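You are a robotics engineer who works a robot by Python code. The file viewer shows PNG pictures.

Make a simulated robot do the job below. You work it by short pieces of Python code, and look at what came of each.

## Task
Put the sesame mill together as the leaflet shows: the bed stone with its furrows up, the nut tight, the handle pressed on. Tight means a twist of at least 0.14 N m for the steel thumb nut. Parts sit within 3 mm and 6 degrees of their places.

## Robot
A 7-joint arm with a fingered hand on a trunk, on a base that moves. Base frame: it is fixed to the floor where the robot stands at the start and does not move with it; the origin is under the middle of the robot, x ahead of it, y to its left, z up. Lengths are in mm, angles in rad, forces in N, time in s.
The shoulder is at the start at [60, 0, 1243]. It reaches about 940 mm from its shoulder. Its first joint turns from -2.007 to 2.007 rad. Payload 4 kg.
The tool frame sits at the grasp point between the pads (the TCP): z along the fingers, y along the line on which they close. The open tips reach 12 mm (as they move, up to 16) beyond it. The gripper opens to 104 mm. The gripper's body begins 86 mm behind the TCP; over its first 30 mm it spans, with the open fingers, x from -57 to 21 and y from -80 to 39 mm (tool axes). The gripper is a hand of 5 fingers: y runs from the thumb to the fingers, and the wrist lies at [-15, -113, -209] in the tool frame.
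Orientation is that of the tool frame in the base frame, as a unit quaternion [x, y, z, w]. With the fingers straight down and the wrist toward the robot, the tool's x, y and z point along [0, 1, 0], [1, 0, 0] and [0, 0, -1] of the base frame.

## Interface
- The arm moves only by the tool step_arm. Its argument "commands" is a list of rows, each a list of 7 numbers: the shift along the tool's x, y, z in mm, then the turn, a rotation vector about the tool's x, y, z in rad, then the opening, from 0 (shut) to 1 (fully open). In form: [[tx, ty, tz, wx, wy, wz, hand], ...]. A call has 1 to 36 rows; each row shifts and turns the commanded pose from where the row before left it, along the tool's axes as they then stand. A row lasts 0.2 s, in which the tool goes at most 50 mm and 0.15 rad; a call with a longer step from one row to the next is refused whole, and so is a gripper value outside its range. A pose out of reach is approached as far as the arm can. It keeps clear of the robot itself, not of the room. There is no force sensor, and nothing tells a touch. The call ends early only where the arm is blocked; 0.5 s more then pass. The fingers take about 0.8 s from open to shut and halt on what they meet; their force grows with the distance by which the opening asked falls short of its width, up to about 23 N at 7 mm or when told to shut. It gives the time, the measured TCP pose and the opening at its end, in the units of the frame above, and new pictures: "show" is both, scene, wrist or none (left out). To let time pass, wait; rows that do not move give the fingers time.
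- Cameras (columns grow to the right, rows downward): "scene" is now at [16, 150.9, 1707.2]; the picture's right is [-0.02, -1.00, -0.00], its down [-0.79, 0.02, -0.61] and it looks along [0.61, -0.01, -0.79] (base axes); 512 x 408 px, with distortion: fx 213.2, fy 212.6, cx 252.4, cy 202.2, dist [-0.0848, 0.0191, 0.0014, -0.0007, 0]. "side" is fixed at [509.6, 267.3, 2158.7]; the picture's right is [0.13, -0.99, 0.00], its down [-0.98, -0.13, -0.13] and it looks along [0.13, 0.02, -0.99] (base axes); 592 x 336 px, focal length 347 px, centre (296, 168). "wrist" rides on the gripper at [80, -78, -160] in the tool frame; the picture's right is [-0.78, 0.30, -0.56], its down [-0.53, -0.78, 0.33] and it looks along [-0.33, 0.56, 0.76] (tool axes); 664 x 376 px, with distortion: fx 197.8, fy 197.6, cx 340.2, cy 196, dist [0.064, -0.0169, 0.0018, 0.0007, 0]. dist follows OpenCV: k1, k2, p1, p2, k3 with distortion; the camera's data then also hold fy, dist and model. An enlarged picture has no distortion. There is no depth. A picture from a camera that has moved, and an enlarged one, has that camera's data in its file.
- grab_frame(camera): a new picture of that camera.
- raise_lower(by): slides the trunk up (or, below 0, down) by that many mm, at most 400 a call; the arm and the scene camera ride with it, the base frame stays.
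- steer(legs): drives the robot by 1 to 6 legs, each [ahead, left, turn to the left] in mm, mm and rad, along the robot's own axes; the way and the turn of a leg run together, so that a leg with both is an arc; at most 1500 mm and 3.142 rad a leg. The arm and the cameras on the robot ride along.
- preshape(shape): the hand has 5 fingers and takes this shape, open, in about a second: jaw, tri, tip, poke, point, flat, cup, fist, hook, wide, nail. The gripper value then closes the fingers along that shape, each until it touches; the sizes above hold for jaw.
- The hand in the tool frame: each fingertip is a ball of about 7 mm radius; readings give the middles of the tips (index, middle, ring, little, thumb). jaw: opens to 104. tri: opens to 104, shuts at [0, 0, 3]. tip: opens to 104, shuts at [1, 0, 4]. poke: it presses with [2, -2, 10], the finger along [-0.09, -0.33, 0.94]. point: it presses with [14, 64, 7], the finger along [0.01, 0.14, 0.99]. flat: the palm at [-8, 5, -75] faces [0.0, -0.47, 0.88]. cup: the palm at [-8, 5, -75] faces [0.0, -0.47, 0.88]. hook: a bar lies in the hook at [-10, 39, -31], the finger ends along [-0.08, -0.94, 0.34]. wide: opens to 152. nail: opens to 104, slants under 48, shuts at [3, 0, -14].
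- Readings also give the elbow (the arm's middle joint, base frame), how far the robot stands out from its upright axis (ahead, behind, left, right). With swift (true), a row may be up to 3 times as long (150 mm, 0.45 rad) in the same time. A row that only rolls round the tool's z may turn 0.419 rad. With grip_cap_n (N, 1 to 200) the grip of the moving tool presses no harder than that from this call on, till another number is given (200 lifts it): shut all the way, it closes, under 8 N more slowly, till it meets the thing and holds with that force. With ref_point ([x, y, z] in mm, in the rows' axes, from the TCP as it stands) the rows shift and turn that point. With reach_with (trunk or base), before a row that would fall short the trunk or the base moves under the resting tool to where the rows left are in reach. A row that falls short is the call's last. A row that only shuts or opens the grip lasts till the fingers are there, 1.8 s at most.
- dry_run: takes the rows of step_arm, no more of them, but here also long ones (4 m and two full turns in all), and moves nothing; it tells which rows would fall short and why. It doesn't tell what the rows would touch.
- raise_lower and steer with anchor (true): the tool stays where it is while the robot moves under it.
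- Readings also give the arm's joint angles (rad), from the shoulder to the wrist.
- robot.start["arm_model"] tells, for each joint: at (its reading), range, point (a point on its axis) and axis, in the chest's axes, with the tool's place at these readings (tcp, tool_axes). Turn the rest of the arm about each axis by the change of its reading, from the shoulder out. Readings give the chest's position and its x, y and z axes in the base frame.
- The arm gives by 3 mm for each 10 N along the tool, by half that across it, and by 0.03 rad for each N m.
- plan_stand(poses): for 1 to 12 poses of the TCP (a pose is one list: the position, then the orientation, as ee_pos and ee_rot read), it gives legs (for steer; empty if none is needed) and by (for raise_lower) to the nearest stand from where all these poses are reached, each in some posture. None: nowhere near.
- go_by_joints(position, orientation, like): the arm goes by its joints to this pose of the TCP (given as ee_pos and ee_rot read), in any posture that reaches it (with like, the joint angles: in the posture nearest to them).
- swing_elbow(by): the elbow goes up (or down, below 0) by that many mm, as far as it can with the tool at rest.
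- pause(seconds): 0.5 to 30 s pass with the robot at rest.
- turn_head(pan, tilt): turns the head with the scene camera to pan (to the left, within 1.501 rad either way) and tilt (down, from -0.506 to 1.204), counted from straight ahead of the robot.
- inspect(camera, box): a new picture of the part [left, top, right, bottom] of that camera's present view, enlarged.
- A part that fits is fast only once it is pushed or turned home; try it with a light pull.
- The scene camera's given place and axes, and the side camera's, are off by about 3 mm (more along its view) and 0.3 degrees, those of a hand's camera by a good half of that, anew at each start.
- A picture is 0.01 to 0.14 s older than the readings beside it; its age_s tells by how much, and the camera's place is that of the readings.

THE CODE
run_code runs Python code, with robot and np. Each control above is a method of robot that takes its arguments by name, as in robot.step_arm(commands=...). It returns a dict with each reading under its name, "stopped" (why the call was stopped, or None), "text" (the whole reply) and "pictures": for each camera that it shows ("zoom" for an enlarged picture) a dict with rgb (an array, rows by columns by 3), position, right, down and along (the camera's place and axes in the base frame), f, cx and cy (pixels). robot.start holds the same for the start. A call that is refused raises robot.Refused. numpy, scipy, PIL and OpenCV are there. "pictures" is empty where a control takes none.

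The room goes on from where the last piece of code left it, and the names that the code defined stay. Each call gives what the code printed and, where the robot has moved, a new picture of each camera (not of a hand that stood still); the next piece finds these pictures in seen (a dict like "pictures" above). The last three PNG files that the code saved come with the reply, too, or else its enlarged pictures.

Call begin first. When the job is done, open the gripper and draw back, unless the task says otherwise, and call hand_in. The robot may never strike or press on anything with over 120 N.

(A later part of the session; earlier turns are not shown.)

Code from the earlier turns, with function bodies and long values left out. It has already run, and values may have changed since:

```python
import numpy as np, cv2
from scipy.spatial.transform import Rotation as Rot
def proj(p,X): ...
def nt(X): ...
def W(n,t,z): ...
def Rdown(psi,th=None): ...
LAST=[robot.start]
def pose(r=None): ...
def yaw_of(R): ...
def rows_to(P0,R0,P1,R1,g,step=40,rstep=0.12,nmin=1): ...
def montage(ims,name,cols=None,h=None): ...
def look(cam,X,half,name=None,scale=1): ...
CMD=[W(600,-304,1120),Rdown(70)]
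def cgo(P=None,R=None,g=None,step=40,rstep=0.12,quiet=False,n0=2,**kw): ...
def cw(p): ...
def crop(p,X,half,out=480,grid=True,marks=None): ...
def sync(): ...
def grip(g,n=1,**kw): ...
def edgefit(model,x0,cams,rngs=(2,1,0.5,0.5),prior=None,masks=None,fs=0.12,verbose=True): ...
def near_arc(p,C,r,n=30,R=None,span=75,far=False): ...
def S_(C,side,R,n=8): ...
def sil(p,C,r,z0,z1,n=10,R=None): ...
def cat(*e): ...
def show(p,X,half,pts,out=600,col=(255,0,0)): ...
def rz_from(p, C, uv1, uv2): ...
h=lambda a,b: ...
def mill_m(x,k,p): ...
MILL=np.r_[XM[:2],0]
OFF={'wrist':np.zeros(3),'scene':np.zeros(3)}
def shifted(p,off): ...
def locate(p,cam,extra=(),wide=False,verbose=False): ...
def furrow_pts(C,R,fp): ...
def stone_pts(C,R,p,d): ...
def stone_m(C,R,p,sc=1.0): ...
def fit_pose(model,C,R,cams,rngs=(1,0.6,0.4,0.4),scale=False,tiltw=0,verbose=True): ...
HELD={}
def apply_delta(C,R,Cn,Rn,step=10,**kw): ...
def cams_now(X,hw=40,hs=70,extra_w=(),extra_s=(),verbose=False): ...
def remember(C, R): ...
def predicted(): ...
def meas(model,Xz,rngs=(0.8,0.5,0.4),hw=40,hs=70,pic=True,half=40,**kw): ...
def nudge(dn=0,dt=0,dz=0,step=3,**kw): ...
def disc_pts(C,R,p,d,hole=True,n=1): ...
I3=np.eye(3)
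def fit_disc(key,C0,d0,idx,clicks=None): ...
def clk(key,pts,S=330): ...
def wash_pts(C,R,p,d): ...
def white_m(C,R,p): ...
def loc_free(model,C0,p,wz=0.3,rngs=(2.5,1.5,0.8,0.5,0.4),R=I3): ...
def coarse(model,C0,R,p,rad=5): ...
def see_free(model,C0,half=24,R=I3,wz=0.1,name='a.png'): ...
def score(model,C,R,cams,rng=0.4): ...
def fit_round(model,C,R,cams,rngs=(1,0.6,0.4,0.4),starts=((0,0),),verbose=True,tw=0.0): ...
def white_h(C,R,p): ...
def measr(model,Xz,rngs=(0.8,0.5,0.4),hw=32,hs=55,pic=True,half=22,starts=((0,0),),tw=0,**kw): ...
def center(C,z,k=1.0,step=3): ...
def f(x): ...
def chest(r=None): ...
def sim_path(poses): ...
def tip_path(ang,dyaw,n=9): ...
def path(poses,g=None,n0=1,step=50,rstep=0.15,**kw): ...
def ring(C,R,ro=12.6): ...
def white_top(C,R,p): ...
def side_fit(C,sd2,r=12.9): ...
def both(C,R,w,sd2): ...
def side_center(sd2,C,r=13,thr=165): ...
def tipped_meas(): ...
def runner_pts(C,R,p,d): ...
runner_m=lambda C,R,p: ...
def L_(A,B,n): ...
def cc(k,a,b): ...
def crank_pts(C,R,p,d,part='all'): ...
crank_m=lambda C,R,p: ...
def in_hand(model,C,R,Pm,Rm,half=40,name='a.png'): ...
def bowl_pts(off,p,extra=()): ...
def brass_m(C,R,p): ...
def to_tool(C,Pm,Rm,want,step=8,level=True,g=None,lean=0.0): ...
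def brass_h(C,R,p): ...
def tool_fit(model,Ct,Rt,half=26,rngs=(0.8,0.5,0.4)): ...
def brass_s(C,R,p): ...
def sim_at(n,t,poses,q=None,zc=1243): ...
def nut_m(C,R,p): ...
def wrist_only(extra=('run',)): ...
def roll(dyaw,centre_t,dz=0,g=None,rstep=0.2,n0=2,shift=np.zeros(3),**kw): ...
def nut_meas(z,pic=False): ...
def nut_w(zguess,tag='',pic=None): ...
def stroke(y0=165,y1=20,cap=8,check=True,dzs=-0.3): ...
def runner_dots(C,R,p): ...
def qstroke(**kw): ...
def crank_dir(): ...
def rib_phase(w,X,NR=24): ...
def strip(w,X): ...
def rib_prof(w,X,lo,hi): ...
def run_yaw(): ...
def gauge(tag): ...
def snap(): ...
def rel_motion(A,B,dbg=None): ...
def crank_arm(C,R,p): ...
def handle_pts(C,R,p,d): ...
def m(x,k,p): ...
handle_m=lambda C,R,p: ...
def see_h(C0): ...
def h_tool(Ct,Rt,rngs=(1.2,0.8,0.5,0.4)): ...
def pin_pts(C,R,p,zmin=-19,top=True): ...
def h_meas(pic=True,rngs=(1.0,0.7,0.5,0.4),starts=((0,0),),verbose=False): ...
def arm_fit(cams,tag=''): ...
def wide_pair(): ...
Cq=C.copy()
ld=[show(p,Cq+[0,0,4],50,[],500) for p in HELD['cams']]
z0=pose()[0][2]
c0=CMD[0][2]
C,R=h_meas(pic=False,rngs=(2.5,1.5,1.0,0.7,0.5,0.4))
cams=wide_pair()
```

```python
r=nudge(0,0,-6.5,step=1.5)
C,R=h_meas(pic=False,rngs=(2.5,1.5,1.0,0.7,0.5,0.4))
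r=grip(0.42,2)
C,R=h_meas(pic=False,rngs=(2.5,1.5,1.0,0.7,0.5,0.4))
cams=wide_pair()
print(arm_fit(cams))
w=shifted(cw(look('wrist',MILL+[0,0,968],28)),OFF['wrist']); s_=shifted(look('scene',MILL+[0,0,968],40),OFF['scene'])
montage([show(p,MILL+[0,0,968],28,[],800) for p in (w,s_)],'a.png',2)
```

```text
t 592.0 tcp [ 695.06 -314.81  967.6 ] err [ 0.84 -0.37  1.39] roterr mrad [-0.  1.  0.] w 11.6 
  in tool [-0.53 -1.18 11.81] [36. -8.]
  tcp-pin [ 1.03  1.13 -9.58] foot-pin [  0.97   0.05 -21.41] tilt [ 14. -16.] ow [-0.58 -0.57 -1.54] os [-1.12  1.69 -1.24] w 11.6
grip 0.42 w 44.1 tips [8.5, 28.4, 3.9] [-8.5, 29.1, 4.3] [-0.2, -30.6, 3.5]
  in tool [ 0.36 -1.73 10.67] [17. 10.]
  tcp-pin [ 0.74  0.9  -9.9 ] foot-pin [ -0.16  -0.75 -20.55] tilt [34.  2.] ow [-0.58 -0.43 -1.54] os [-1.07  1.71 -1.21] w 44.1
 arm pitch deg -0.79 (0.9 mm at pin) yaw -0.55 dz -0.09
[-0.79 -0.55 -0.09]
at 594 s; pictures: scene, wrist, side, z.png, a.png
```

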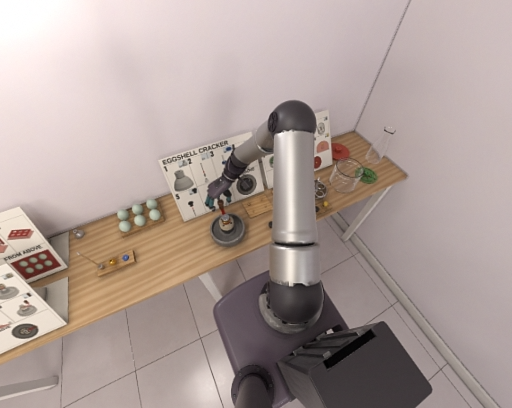

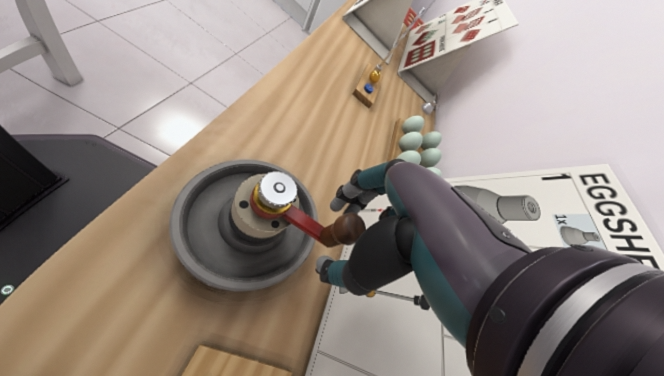

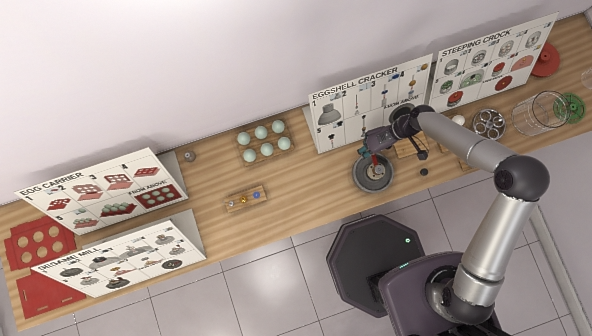

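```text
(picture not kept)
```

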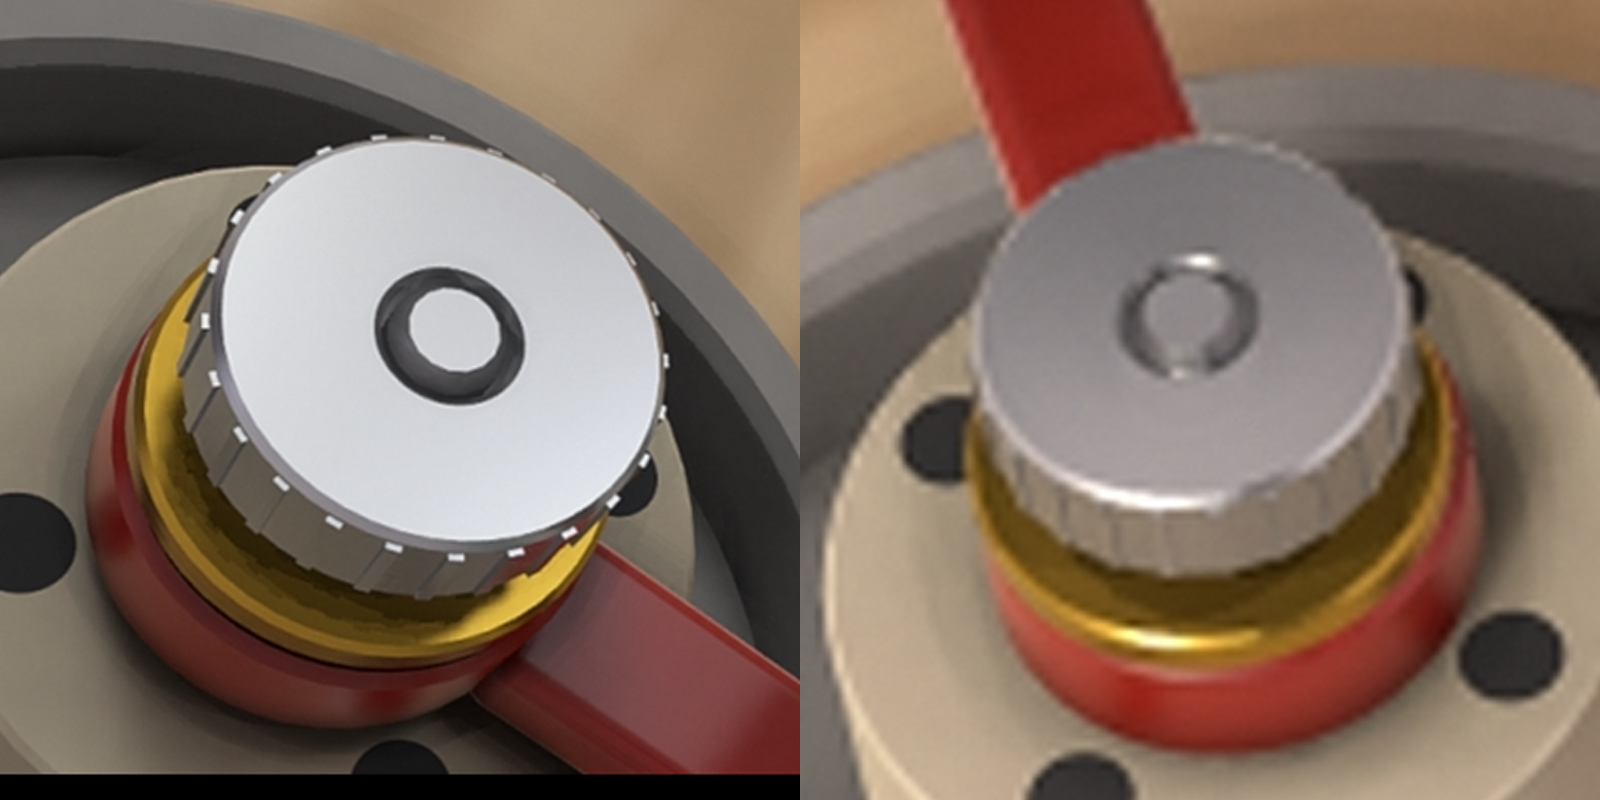

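```python
sync()
r=grip(0.55,1)
r=cgo(CMD[0]+[0,0,95],step=15)
r=cgo(W(520,-400,1070),step=30)
print(yaw_of(CMD[1]), LAST[0]['joints'] if 'joints' in LAST[0] else LAST[0].keys())
```

```text
grip 0.55 w 56.2 tips [8.7, 34.7, 4.4] [-8.8, 35.8, 4.1] [-0.6, -36.9, 2.7]
t 596.3 tcp [ 695.56 -315.84 1062.6 ] err [1.25 0.03 2.46] roterr mrad [-0.  1. -0.] w 56.3 
t 598.2 tcp [ 520.77 -397.13 1071.6 ] err [0.77 2.87 1.6 ] roterr mrad [ 1. -2. -2.] w 56.3 
90.2013049022737 dict_keys(['stopped', 'text', 't', 'ee_pos', 'ee_rot', 'width', 'shape', 'fingertips', 'joint angles', 'elbow', "joints allow a turn about the tool's z of", 'trunk travel left (down, up)', 'robot x, y, heading', 'stands out', 'chest position', 'chest axes', 'head pan, tilt', 'pictures'])
at 598 s; pictures: scene, wrist, side
```

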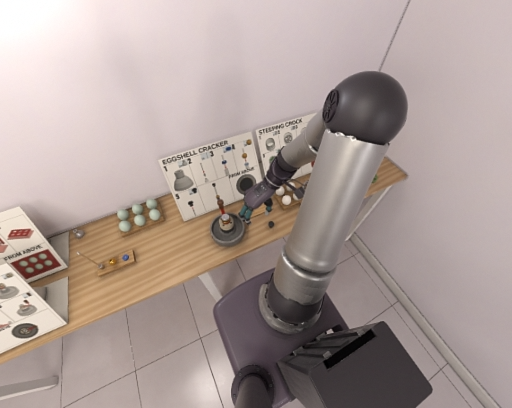

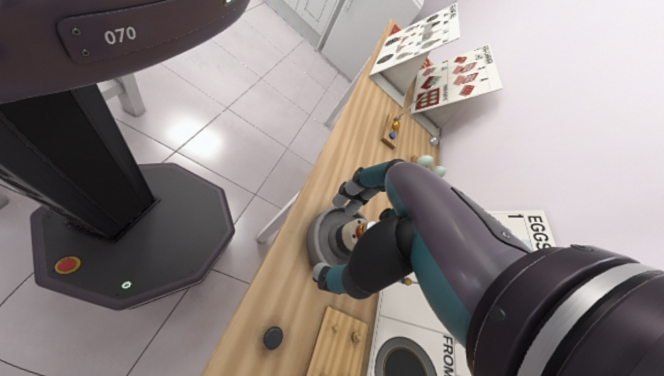

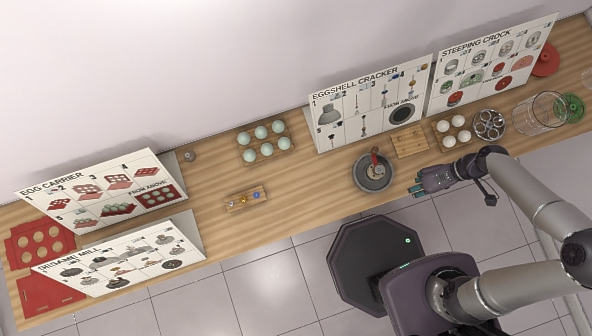

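```python
print(LAST[0]['joint angles'],LAST[0]['stands out'],LAST[0]["joints allow a turn about the tool's z of"],LAST[0]['trunk travel left (down, up)'])
def viewpose(yaw,pitch,x=70,y=120,z=925):
    Rd=Rdown(yaw); R=Rd@Rot.from_rotvec([-np.radians(pitch),0,0]).as_matrix()
    P=MILL-Rd[:,0]*x-Rd[:,1]*y; P=np.array([P[0],P[1],z]); return P,R
for yaw in (45,20,0,-30,-60):
    P,R=viewpose(yaw,30)
    rows=rows_to(CMD[0],CMD[1],P+[0,0,130],R,0.2,150,0.4)+rows_to(P+[0,0,130],R,P,R,0.2,50,0.4)
    d=robot.dry_run(commands=rows)
    print(yaw,nt(P),'cam',nt(P+R@[80,-78,-160]),'wrist',nt(P+R@[-15,-113,-209]),d['text'][:500])
```

```text
[0.815, 0.473, 0.347, 2.044, 0.456, 1.065, -2.346] [434.0, 276.0, 276.0, 276.0] [1.571, -2.443] [-823.0, 167.0]
45 [ 593.03 -445.1   925.  ] cam [ 432.13 -492.86 1024.56] wrist [ 460.54 -598.79 1049.5 ] every row is in reach
fingertips at the last pose, as now bent (base frame): [[731.0, -102.0, 941.0], [747.0, -107.0, 941.0], [741.0, -175.0, 971.0], [751.0, -184.0, 976.0], [718.0, -164.0, 906.0]]
20 [ 539.56 -417.57  925.  ] cam [ 373.55 -392.86 1024.56] wrist [ 354.54 -500.87 1049.5 ] every row is in reach
fingertips at the last pose, as now bent (base frame): [[685.0, -105.0, 941.0], [697.0, -116.0, 941.0], [663.0, -175.0, 971.0], [668.0, -187.0, 976.0], [647.0, -156.0, 906.0]]
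0 [ 508.38 -380.75  925.  ] cam [ 360.83 -300.75 1024.56] wrist [ 306.02 -395.75 1049.5 ] would fall short: row 5, 6, 7, 8 (row 5: joint 4, 7 at its end (1 is at the shoulder); short by 7.0 mm and 0.367 rad; the last pose is in reach with the trunk moved by 100.0 mm; with reach_with the robot looks for a place from which the rows are in reach)
fingertips at the last pose, as now bent (base frame): [[649.0, -93.0, 941.0], [657.0, -108.0, 941.0], [605.0, -152.0, 971.0], [605.0, -165.0, 976.0], [596.0, -128.0, 906.0]]
-30 [ 489.46 -311.37  925.  ] cam [ 401.68 -168.31 1024.56] wrist [ 306.71 -223.18 1049.5 ] would fall short: row 4, 5, 6, 7, 8, 9 (row 4: joint 4, 7 at its end (1 is at the shoulder); short by 18.0 mm and 0.367 rad; the last pose is in reach with the trunk moved by 100.0 mm; with reach_with the robot looks for a place from which the rows are in reach)
fingertips at the last pose, as now bent (base frame): [[609.0, -55.0, 941.0], [608.0, -72.0, 941.0], [541.0, -83.0, 971.0], [535.0, -95.0, 976.0], [545.0, -58.0, 906.0]]
-60 [ 507.76 -241.82  925.  ] cam [ 503.27  -74.04 1024.56] wrist [ 393.59  -74.07 1049.5 ] would fall short: row 3, 4, 5, 6, 7, 8, 9, 10 (row 3: joint 4, 7 at its end (1 is at the shoulder); short by 6.0 mm and 0.087 rad; another posture of the arm reaches the last pose; with reach_with the robot looks for a place from which the rows are in reach)
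fingertips at the last pose, as now bent (base frame): [[593.0, -1.0, 941.0], [584.0, -16.0, 941.0], [520.0, 8.0, 971.0], [509.0, 1.0, 976.0], [536.0, 27.0, 906.0]]
at 598 s; pictures: scene, wrist, side
```

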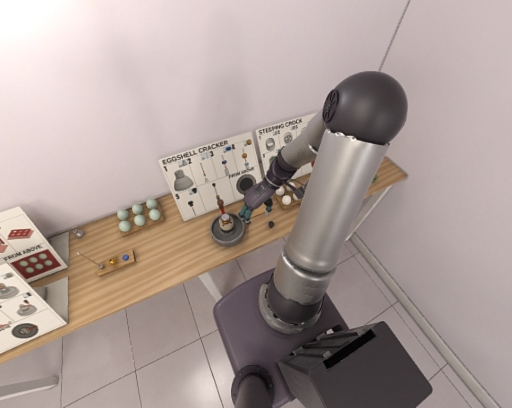

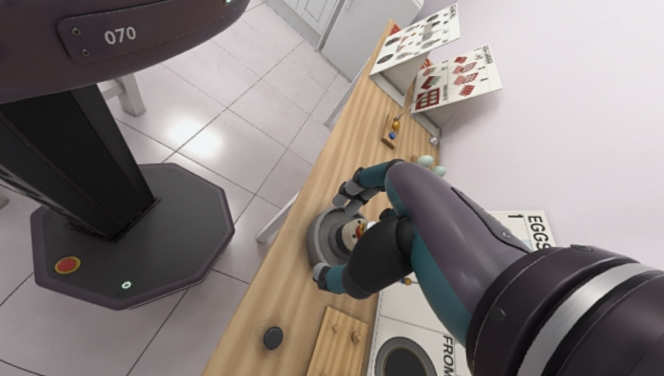

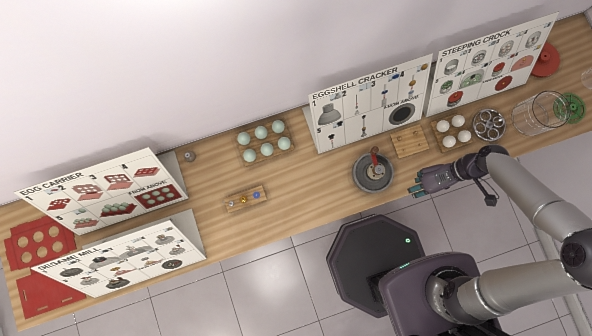

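```python
P,R=viewpose(35,40,100,100,940)
rows=rows_to(CMD[0],CMD[1],P+[0,0,120],R,0.2,150,0.4)+rows_to(P+[0,0,120],R,P,R,0.2,50,0.4)
d=robot.dry_run(commands=rows); print(nt(P),d['text'][:300])
if 'every row' in d['text']:
    cgo(P+[0,0,120],R,0.2,step=30)
    cgo(P,R,0.2,step=20)
    w=cw(look('wrist',MILL+[0,0,962],30)); w2=cw(look('wrist',MILL+W(20,0,935),90))
    montage([w['rgb'],w2['rgb']],'a.png',1,700)
```

```text
[ 603.83 -450.02  940.  ] every row is in reach
fingertips at the last pose, as now bent (base frame): [[747.0, -105.0, 961.0], [762.0, -113.0, 962.0], [742.0, -182.0, 979.0], [750.0, -193.0, 983.0], [727.0, -158.0, 916.0]]
t 601.2 tcp [ 602.86 -447.94 1062.3 ] err [-0.97  2.08  2.3 ] roterr mrad [-1.  0.  0.] w 22.0 
t 603.0 tcp [ 604.37 -447.13  942.5 ] err [0.55 2.89 2.5 ] roterr mrad [-3.  1.  2.] w 22.0
at 603 s; pictures: scene, wrist, side, a.png
```

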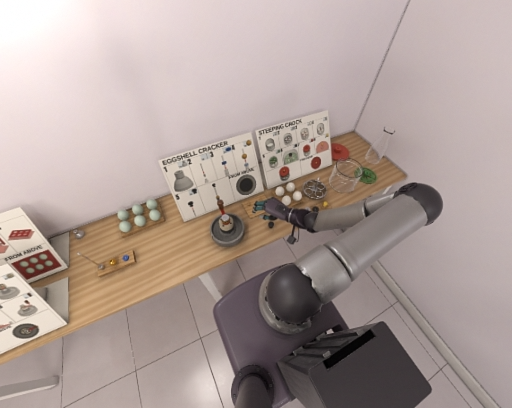

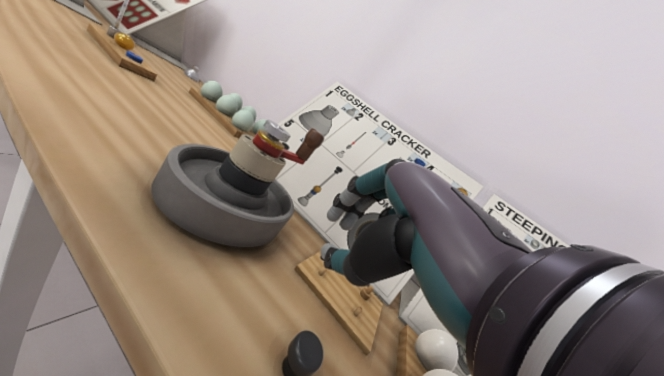

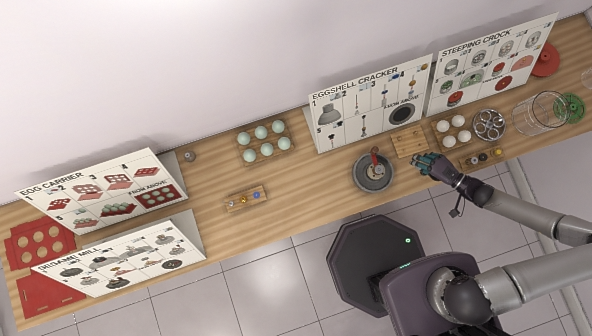

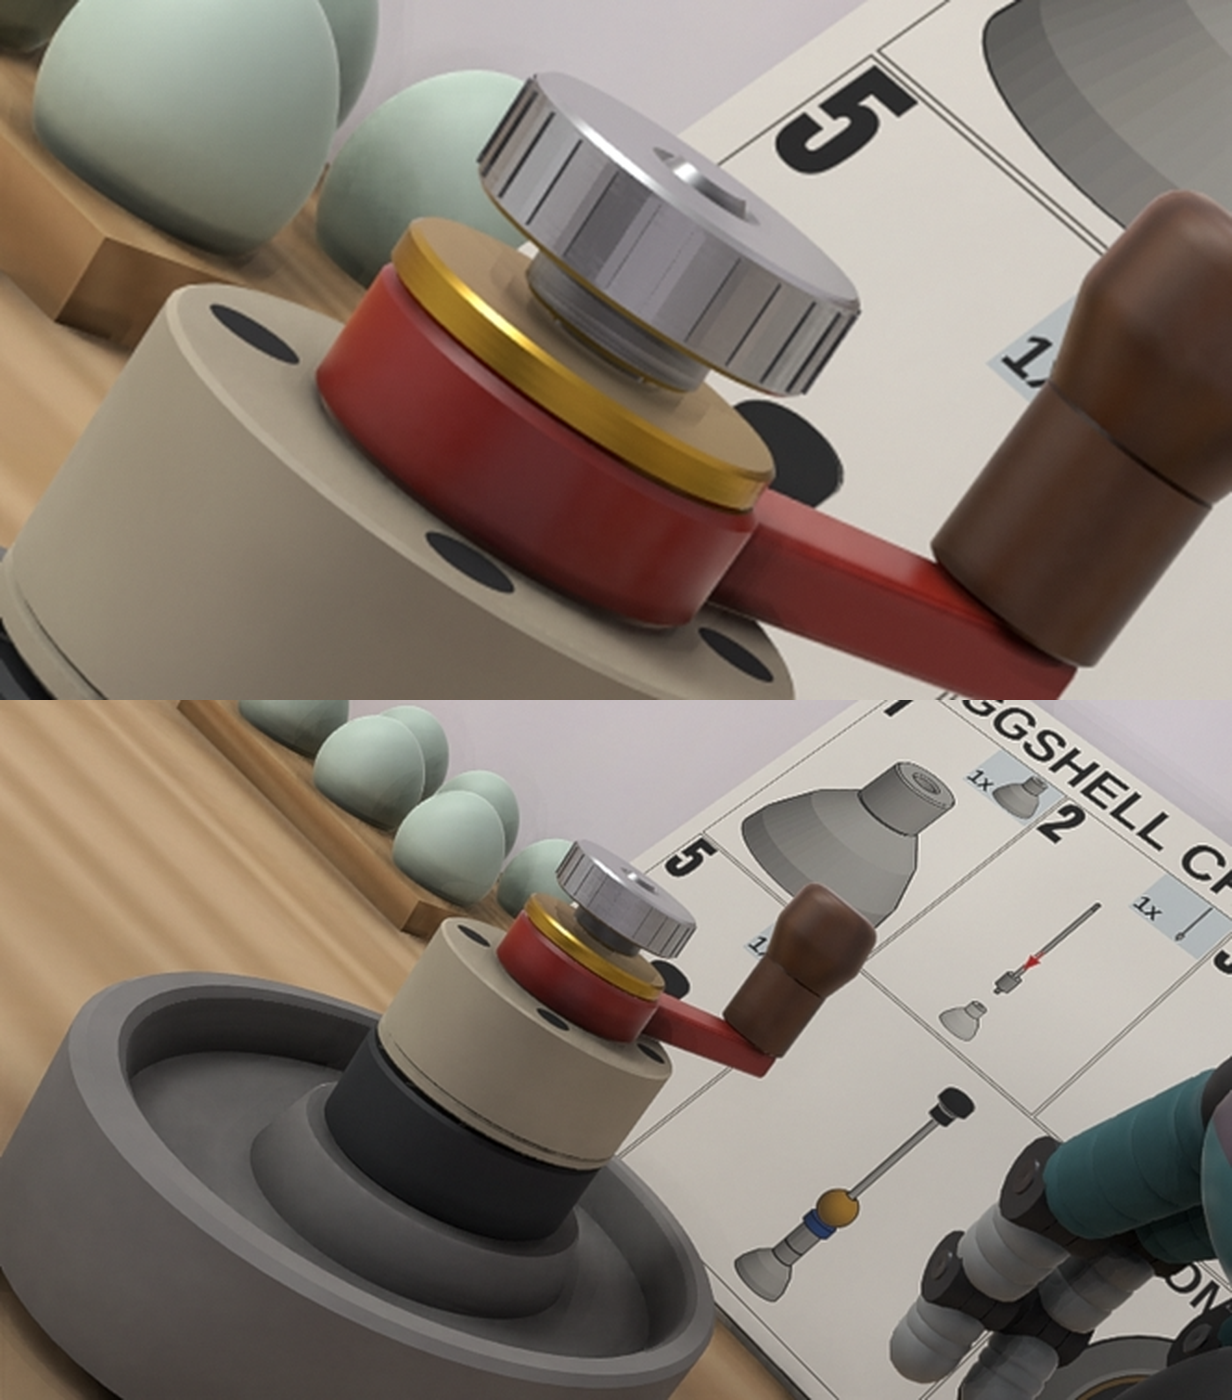

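```python
ow=locate(cw(look('wrist',MILL+[0,0,915],90)),'wrist',('run',),wide=True); print(nt(ow))
def upright(p,X,half,out=900):
    im,_=crop(p,X,half*1.42,int(out*1.42))
    a=np.array(proj(p,X+[0,0,5]))-np.array(proj(p,X)); ang=np.degrees(np.arctan2(a[0],-a[1]))
    n=im.shape[0]; M=cv2.getRotationMatrix2D((n/2,n/2),ang,1); im=cv2.warpAffine(im,M,(n,n),flags=cv2.INTER_CUBIC)
    o=(n-out)//2; return im[o:o+out,o:o+out]
w=shifted(cw(look('wrist',MILL+[0,0,967],22)),ow); w2=shifted(cw(look('wrist',MILL+W(25,0,945),70)),ow)
montage([upright(w,MILL+[0,0,967],20),upright(w2,MILL+W(25,0,945),65)],'a.png',2)
x=edgefit(lambda x,k,p:nut_m(x,I3,p),MILL+[0,0,979.8],[w],(0.9,0.6,0.4),verbose=False); print('nut',nt(x-MILL))
d=MILL+[0,0,964]-w['position']; print('elev',np.degrees(np.arctan2(-d[2],np.linalg.norm(d[:2]))),np.linalg.norm(d))
```

```text
[-1.16 -0.09 -0.34]
nut [ -1.06  -1.16 979.91]
elev 11.578218980071012 265.12175763012607
at 603 s; pictures: a.png
```

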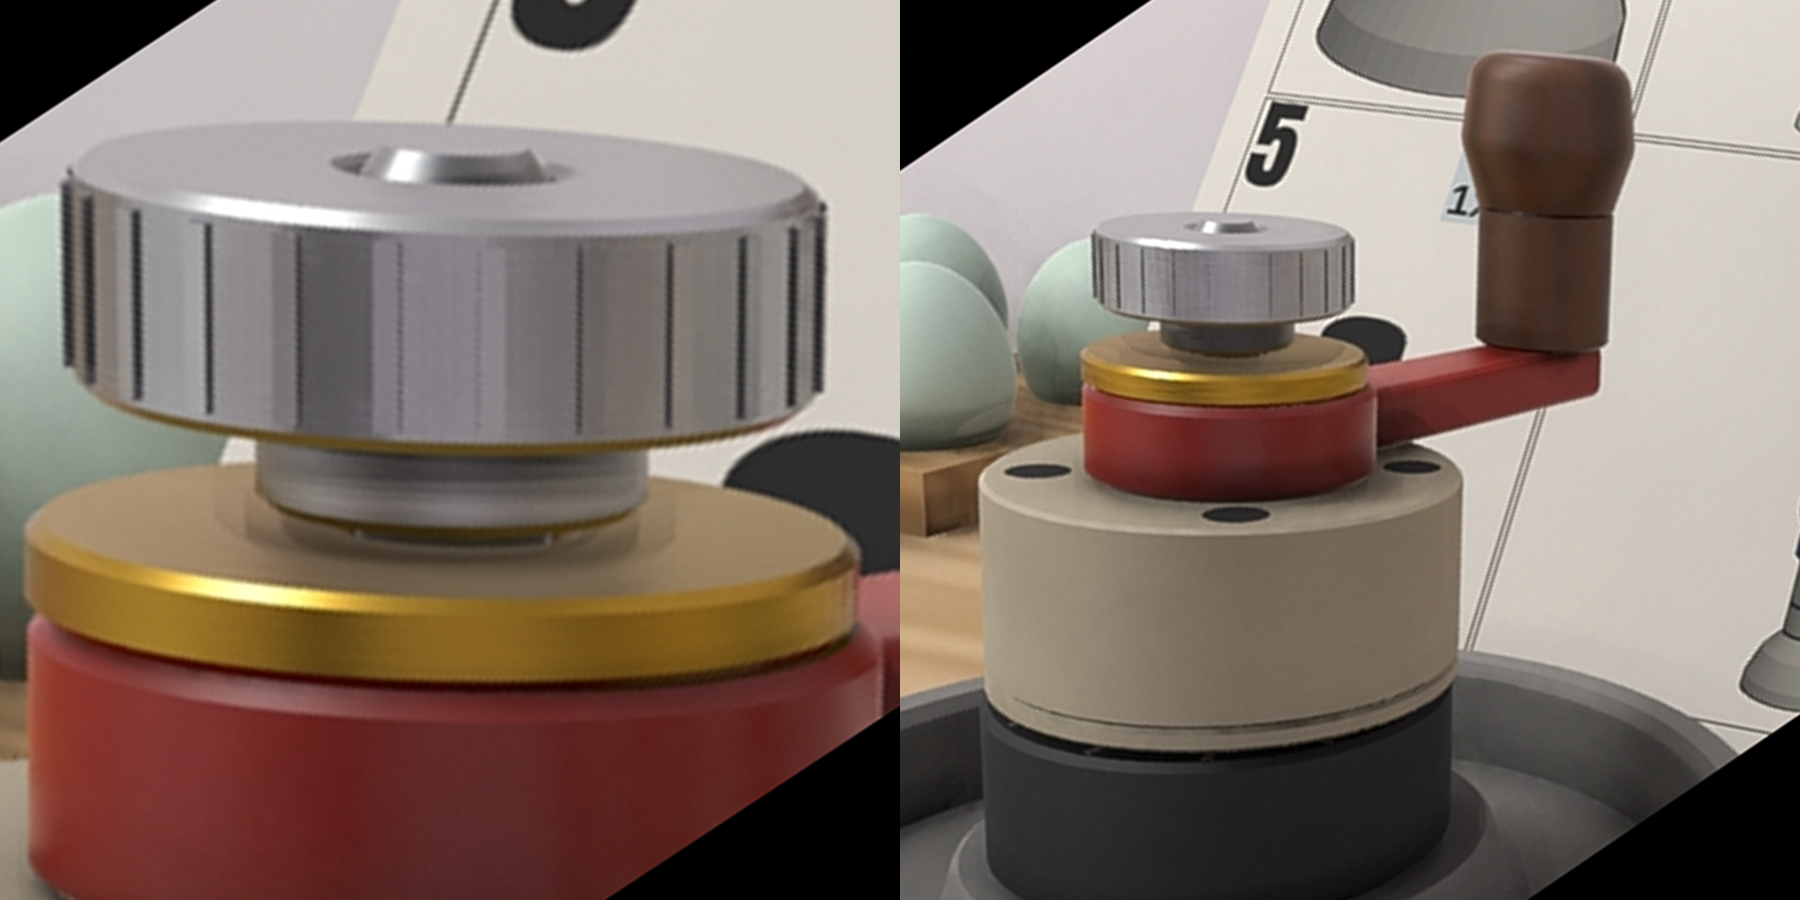

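```python
cgo(CMD[0]+[0,0,140],step=25)
cgo(W(470,-520,1130),step=30)
r=grip(1.0,2,grip_cap_n=200)
robot.pause(seconds=2)
s0=robot.start['pictures']['side']['rgb']; s1=robot.grab_frame(camera='side')['pictures']['side']['rgb']
df=np.abs(cv2.GaussianBlur(s0,(0,0),1).astype(int)-cv2.GaussianBlur(s1,(0,0),1).astype(int)).max(2)
df=np.clip(df*4,0,255).astype(np.uint8)
montage([s0,s1,np.dstack([df]*3)],'a.png',1,672)
```

```text
t 604.7 tcp [ 604.51 -446.86 1083.1 ] err [0.68 3.16 3.1 ] roterr mrad [ 4. -1.  1.] w 22.0 
t 607.3 tcp [ 471.22 -517.98 1131.7 ] err [1.22 2.02 1.7 ] roterr mrad [ 4. -1.  1.] w 22.0 
grip 1.0 w 98.0 tips [8.8, 57.2, 3.0] [-9.3, 59.1, 4.2] [0.0, -59.7, 2.9]
at 615 s; pictures: scene, wrist, side
```

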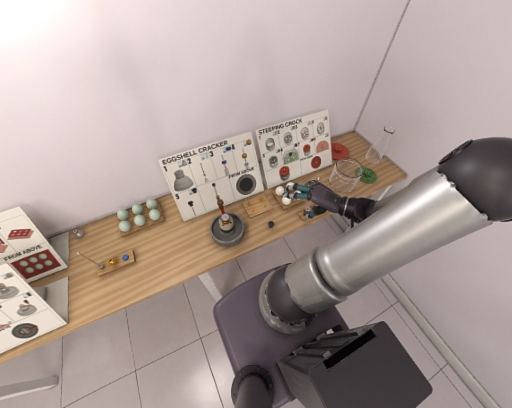

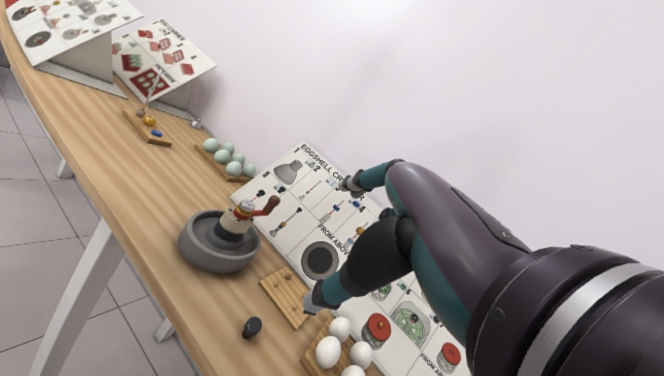

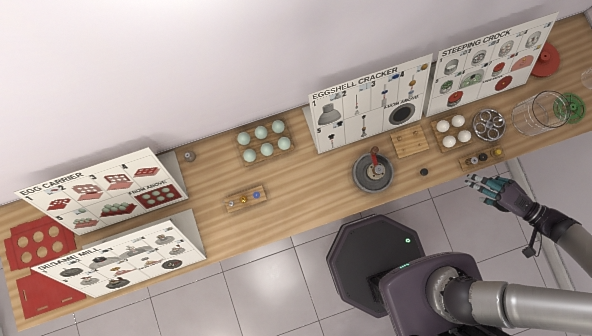

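```python
montage([s0,s1,np.dstack([df]*3)],'b.png',2,480)
p=robot.grab_frame(camera='side')['pictures']['side']
z1=robot.inspect(camera='side',box=[20,200,200,320])['pictures']['zoom']['rgb']
z2=robot.inspect(camera='side',box=[340,135,430,200])['pictures']['zoom']['rgb']
montage([z1,z2],'c.png',2,500)
```

```text
at 618 s; pictures: b.png, c.png
```

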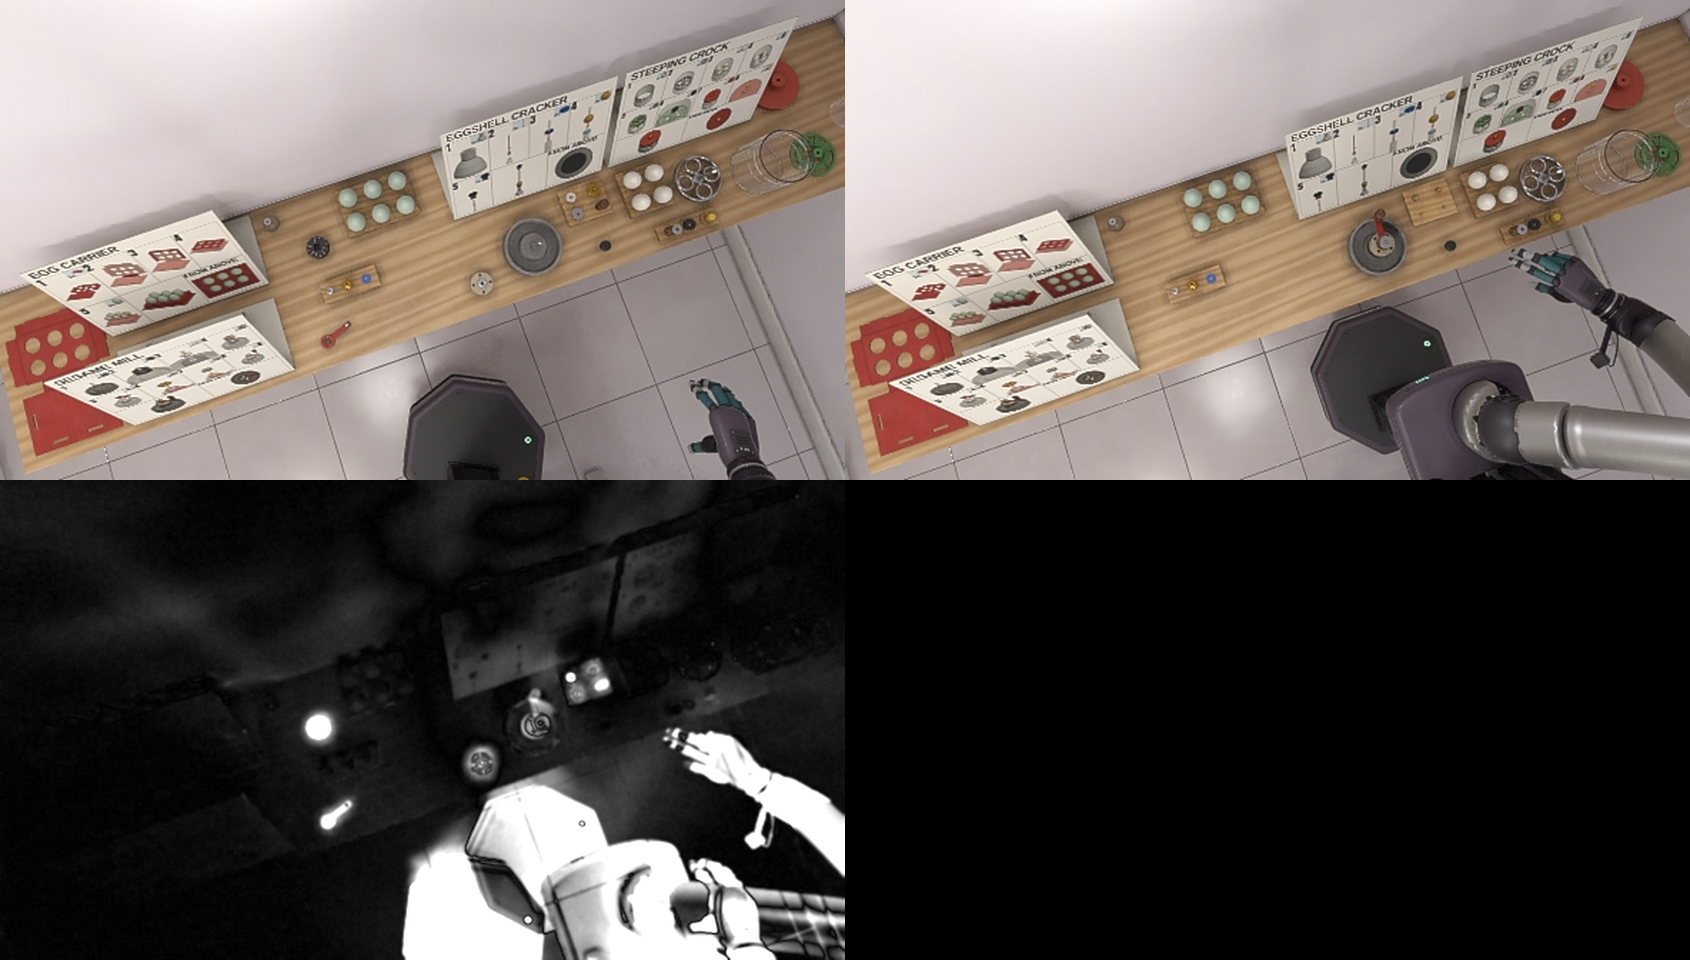

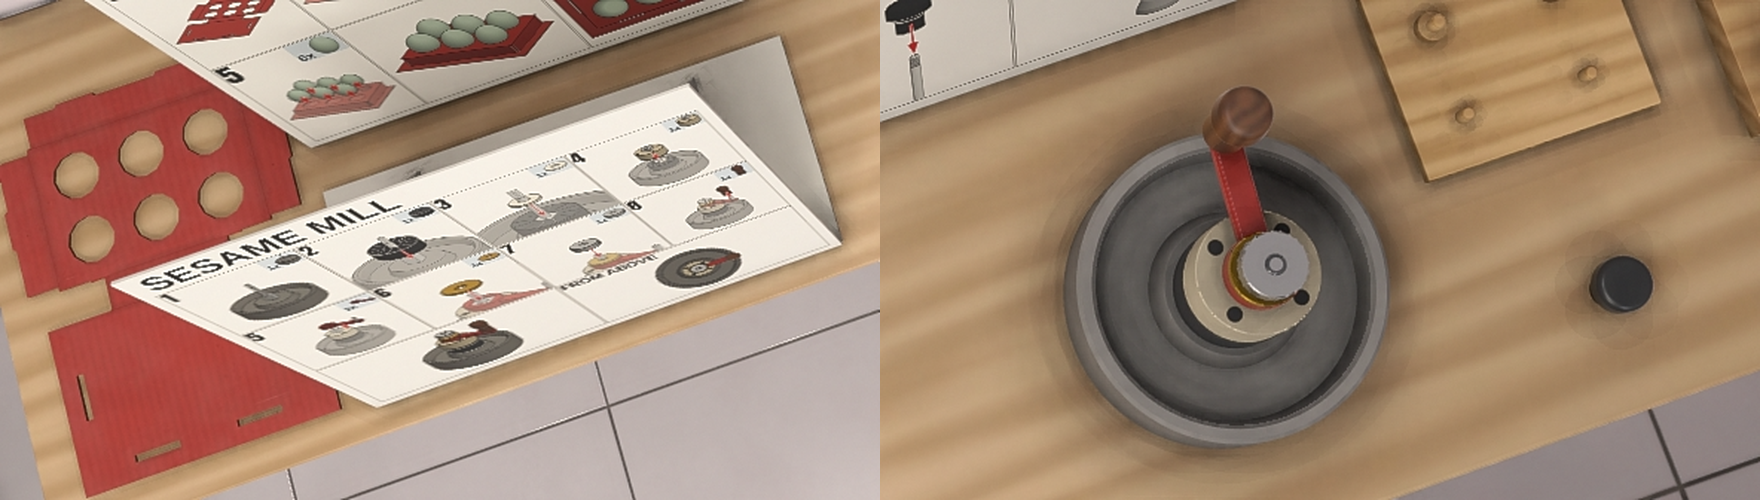

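Request:
hand_in()

```text
Handed in.
```

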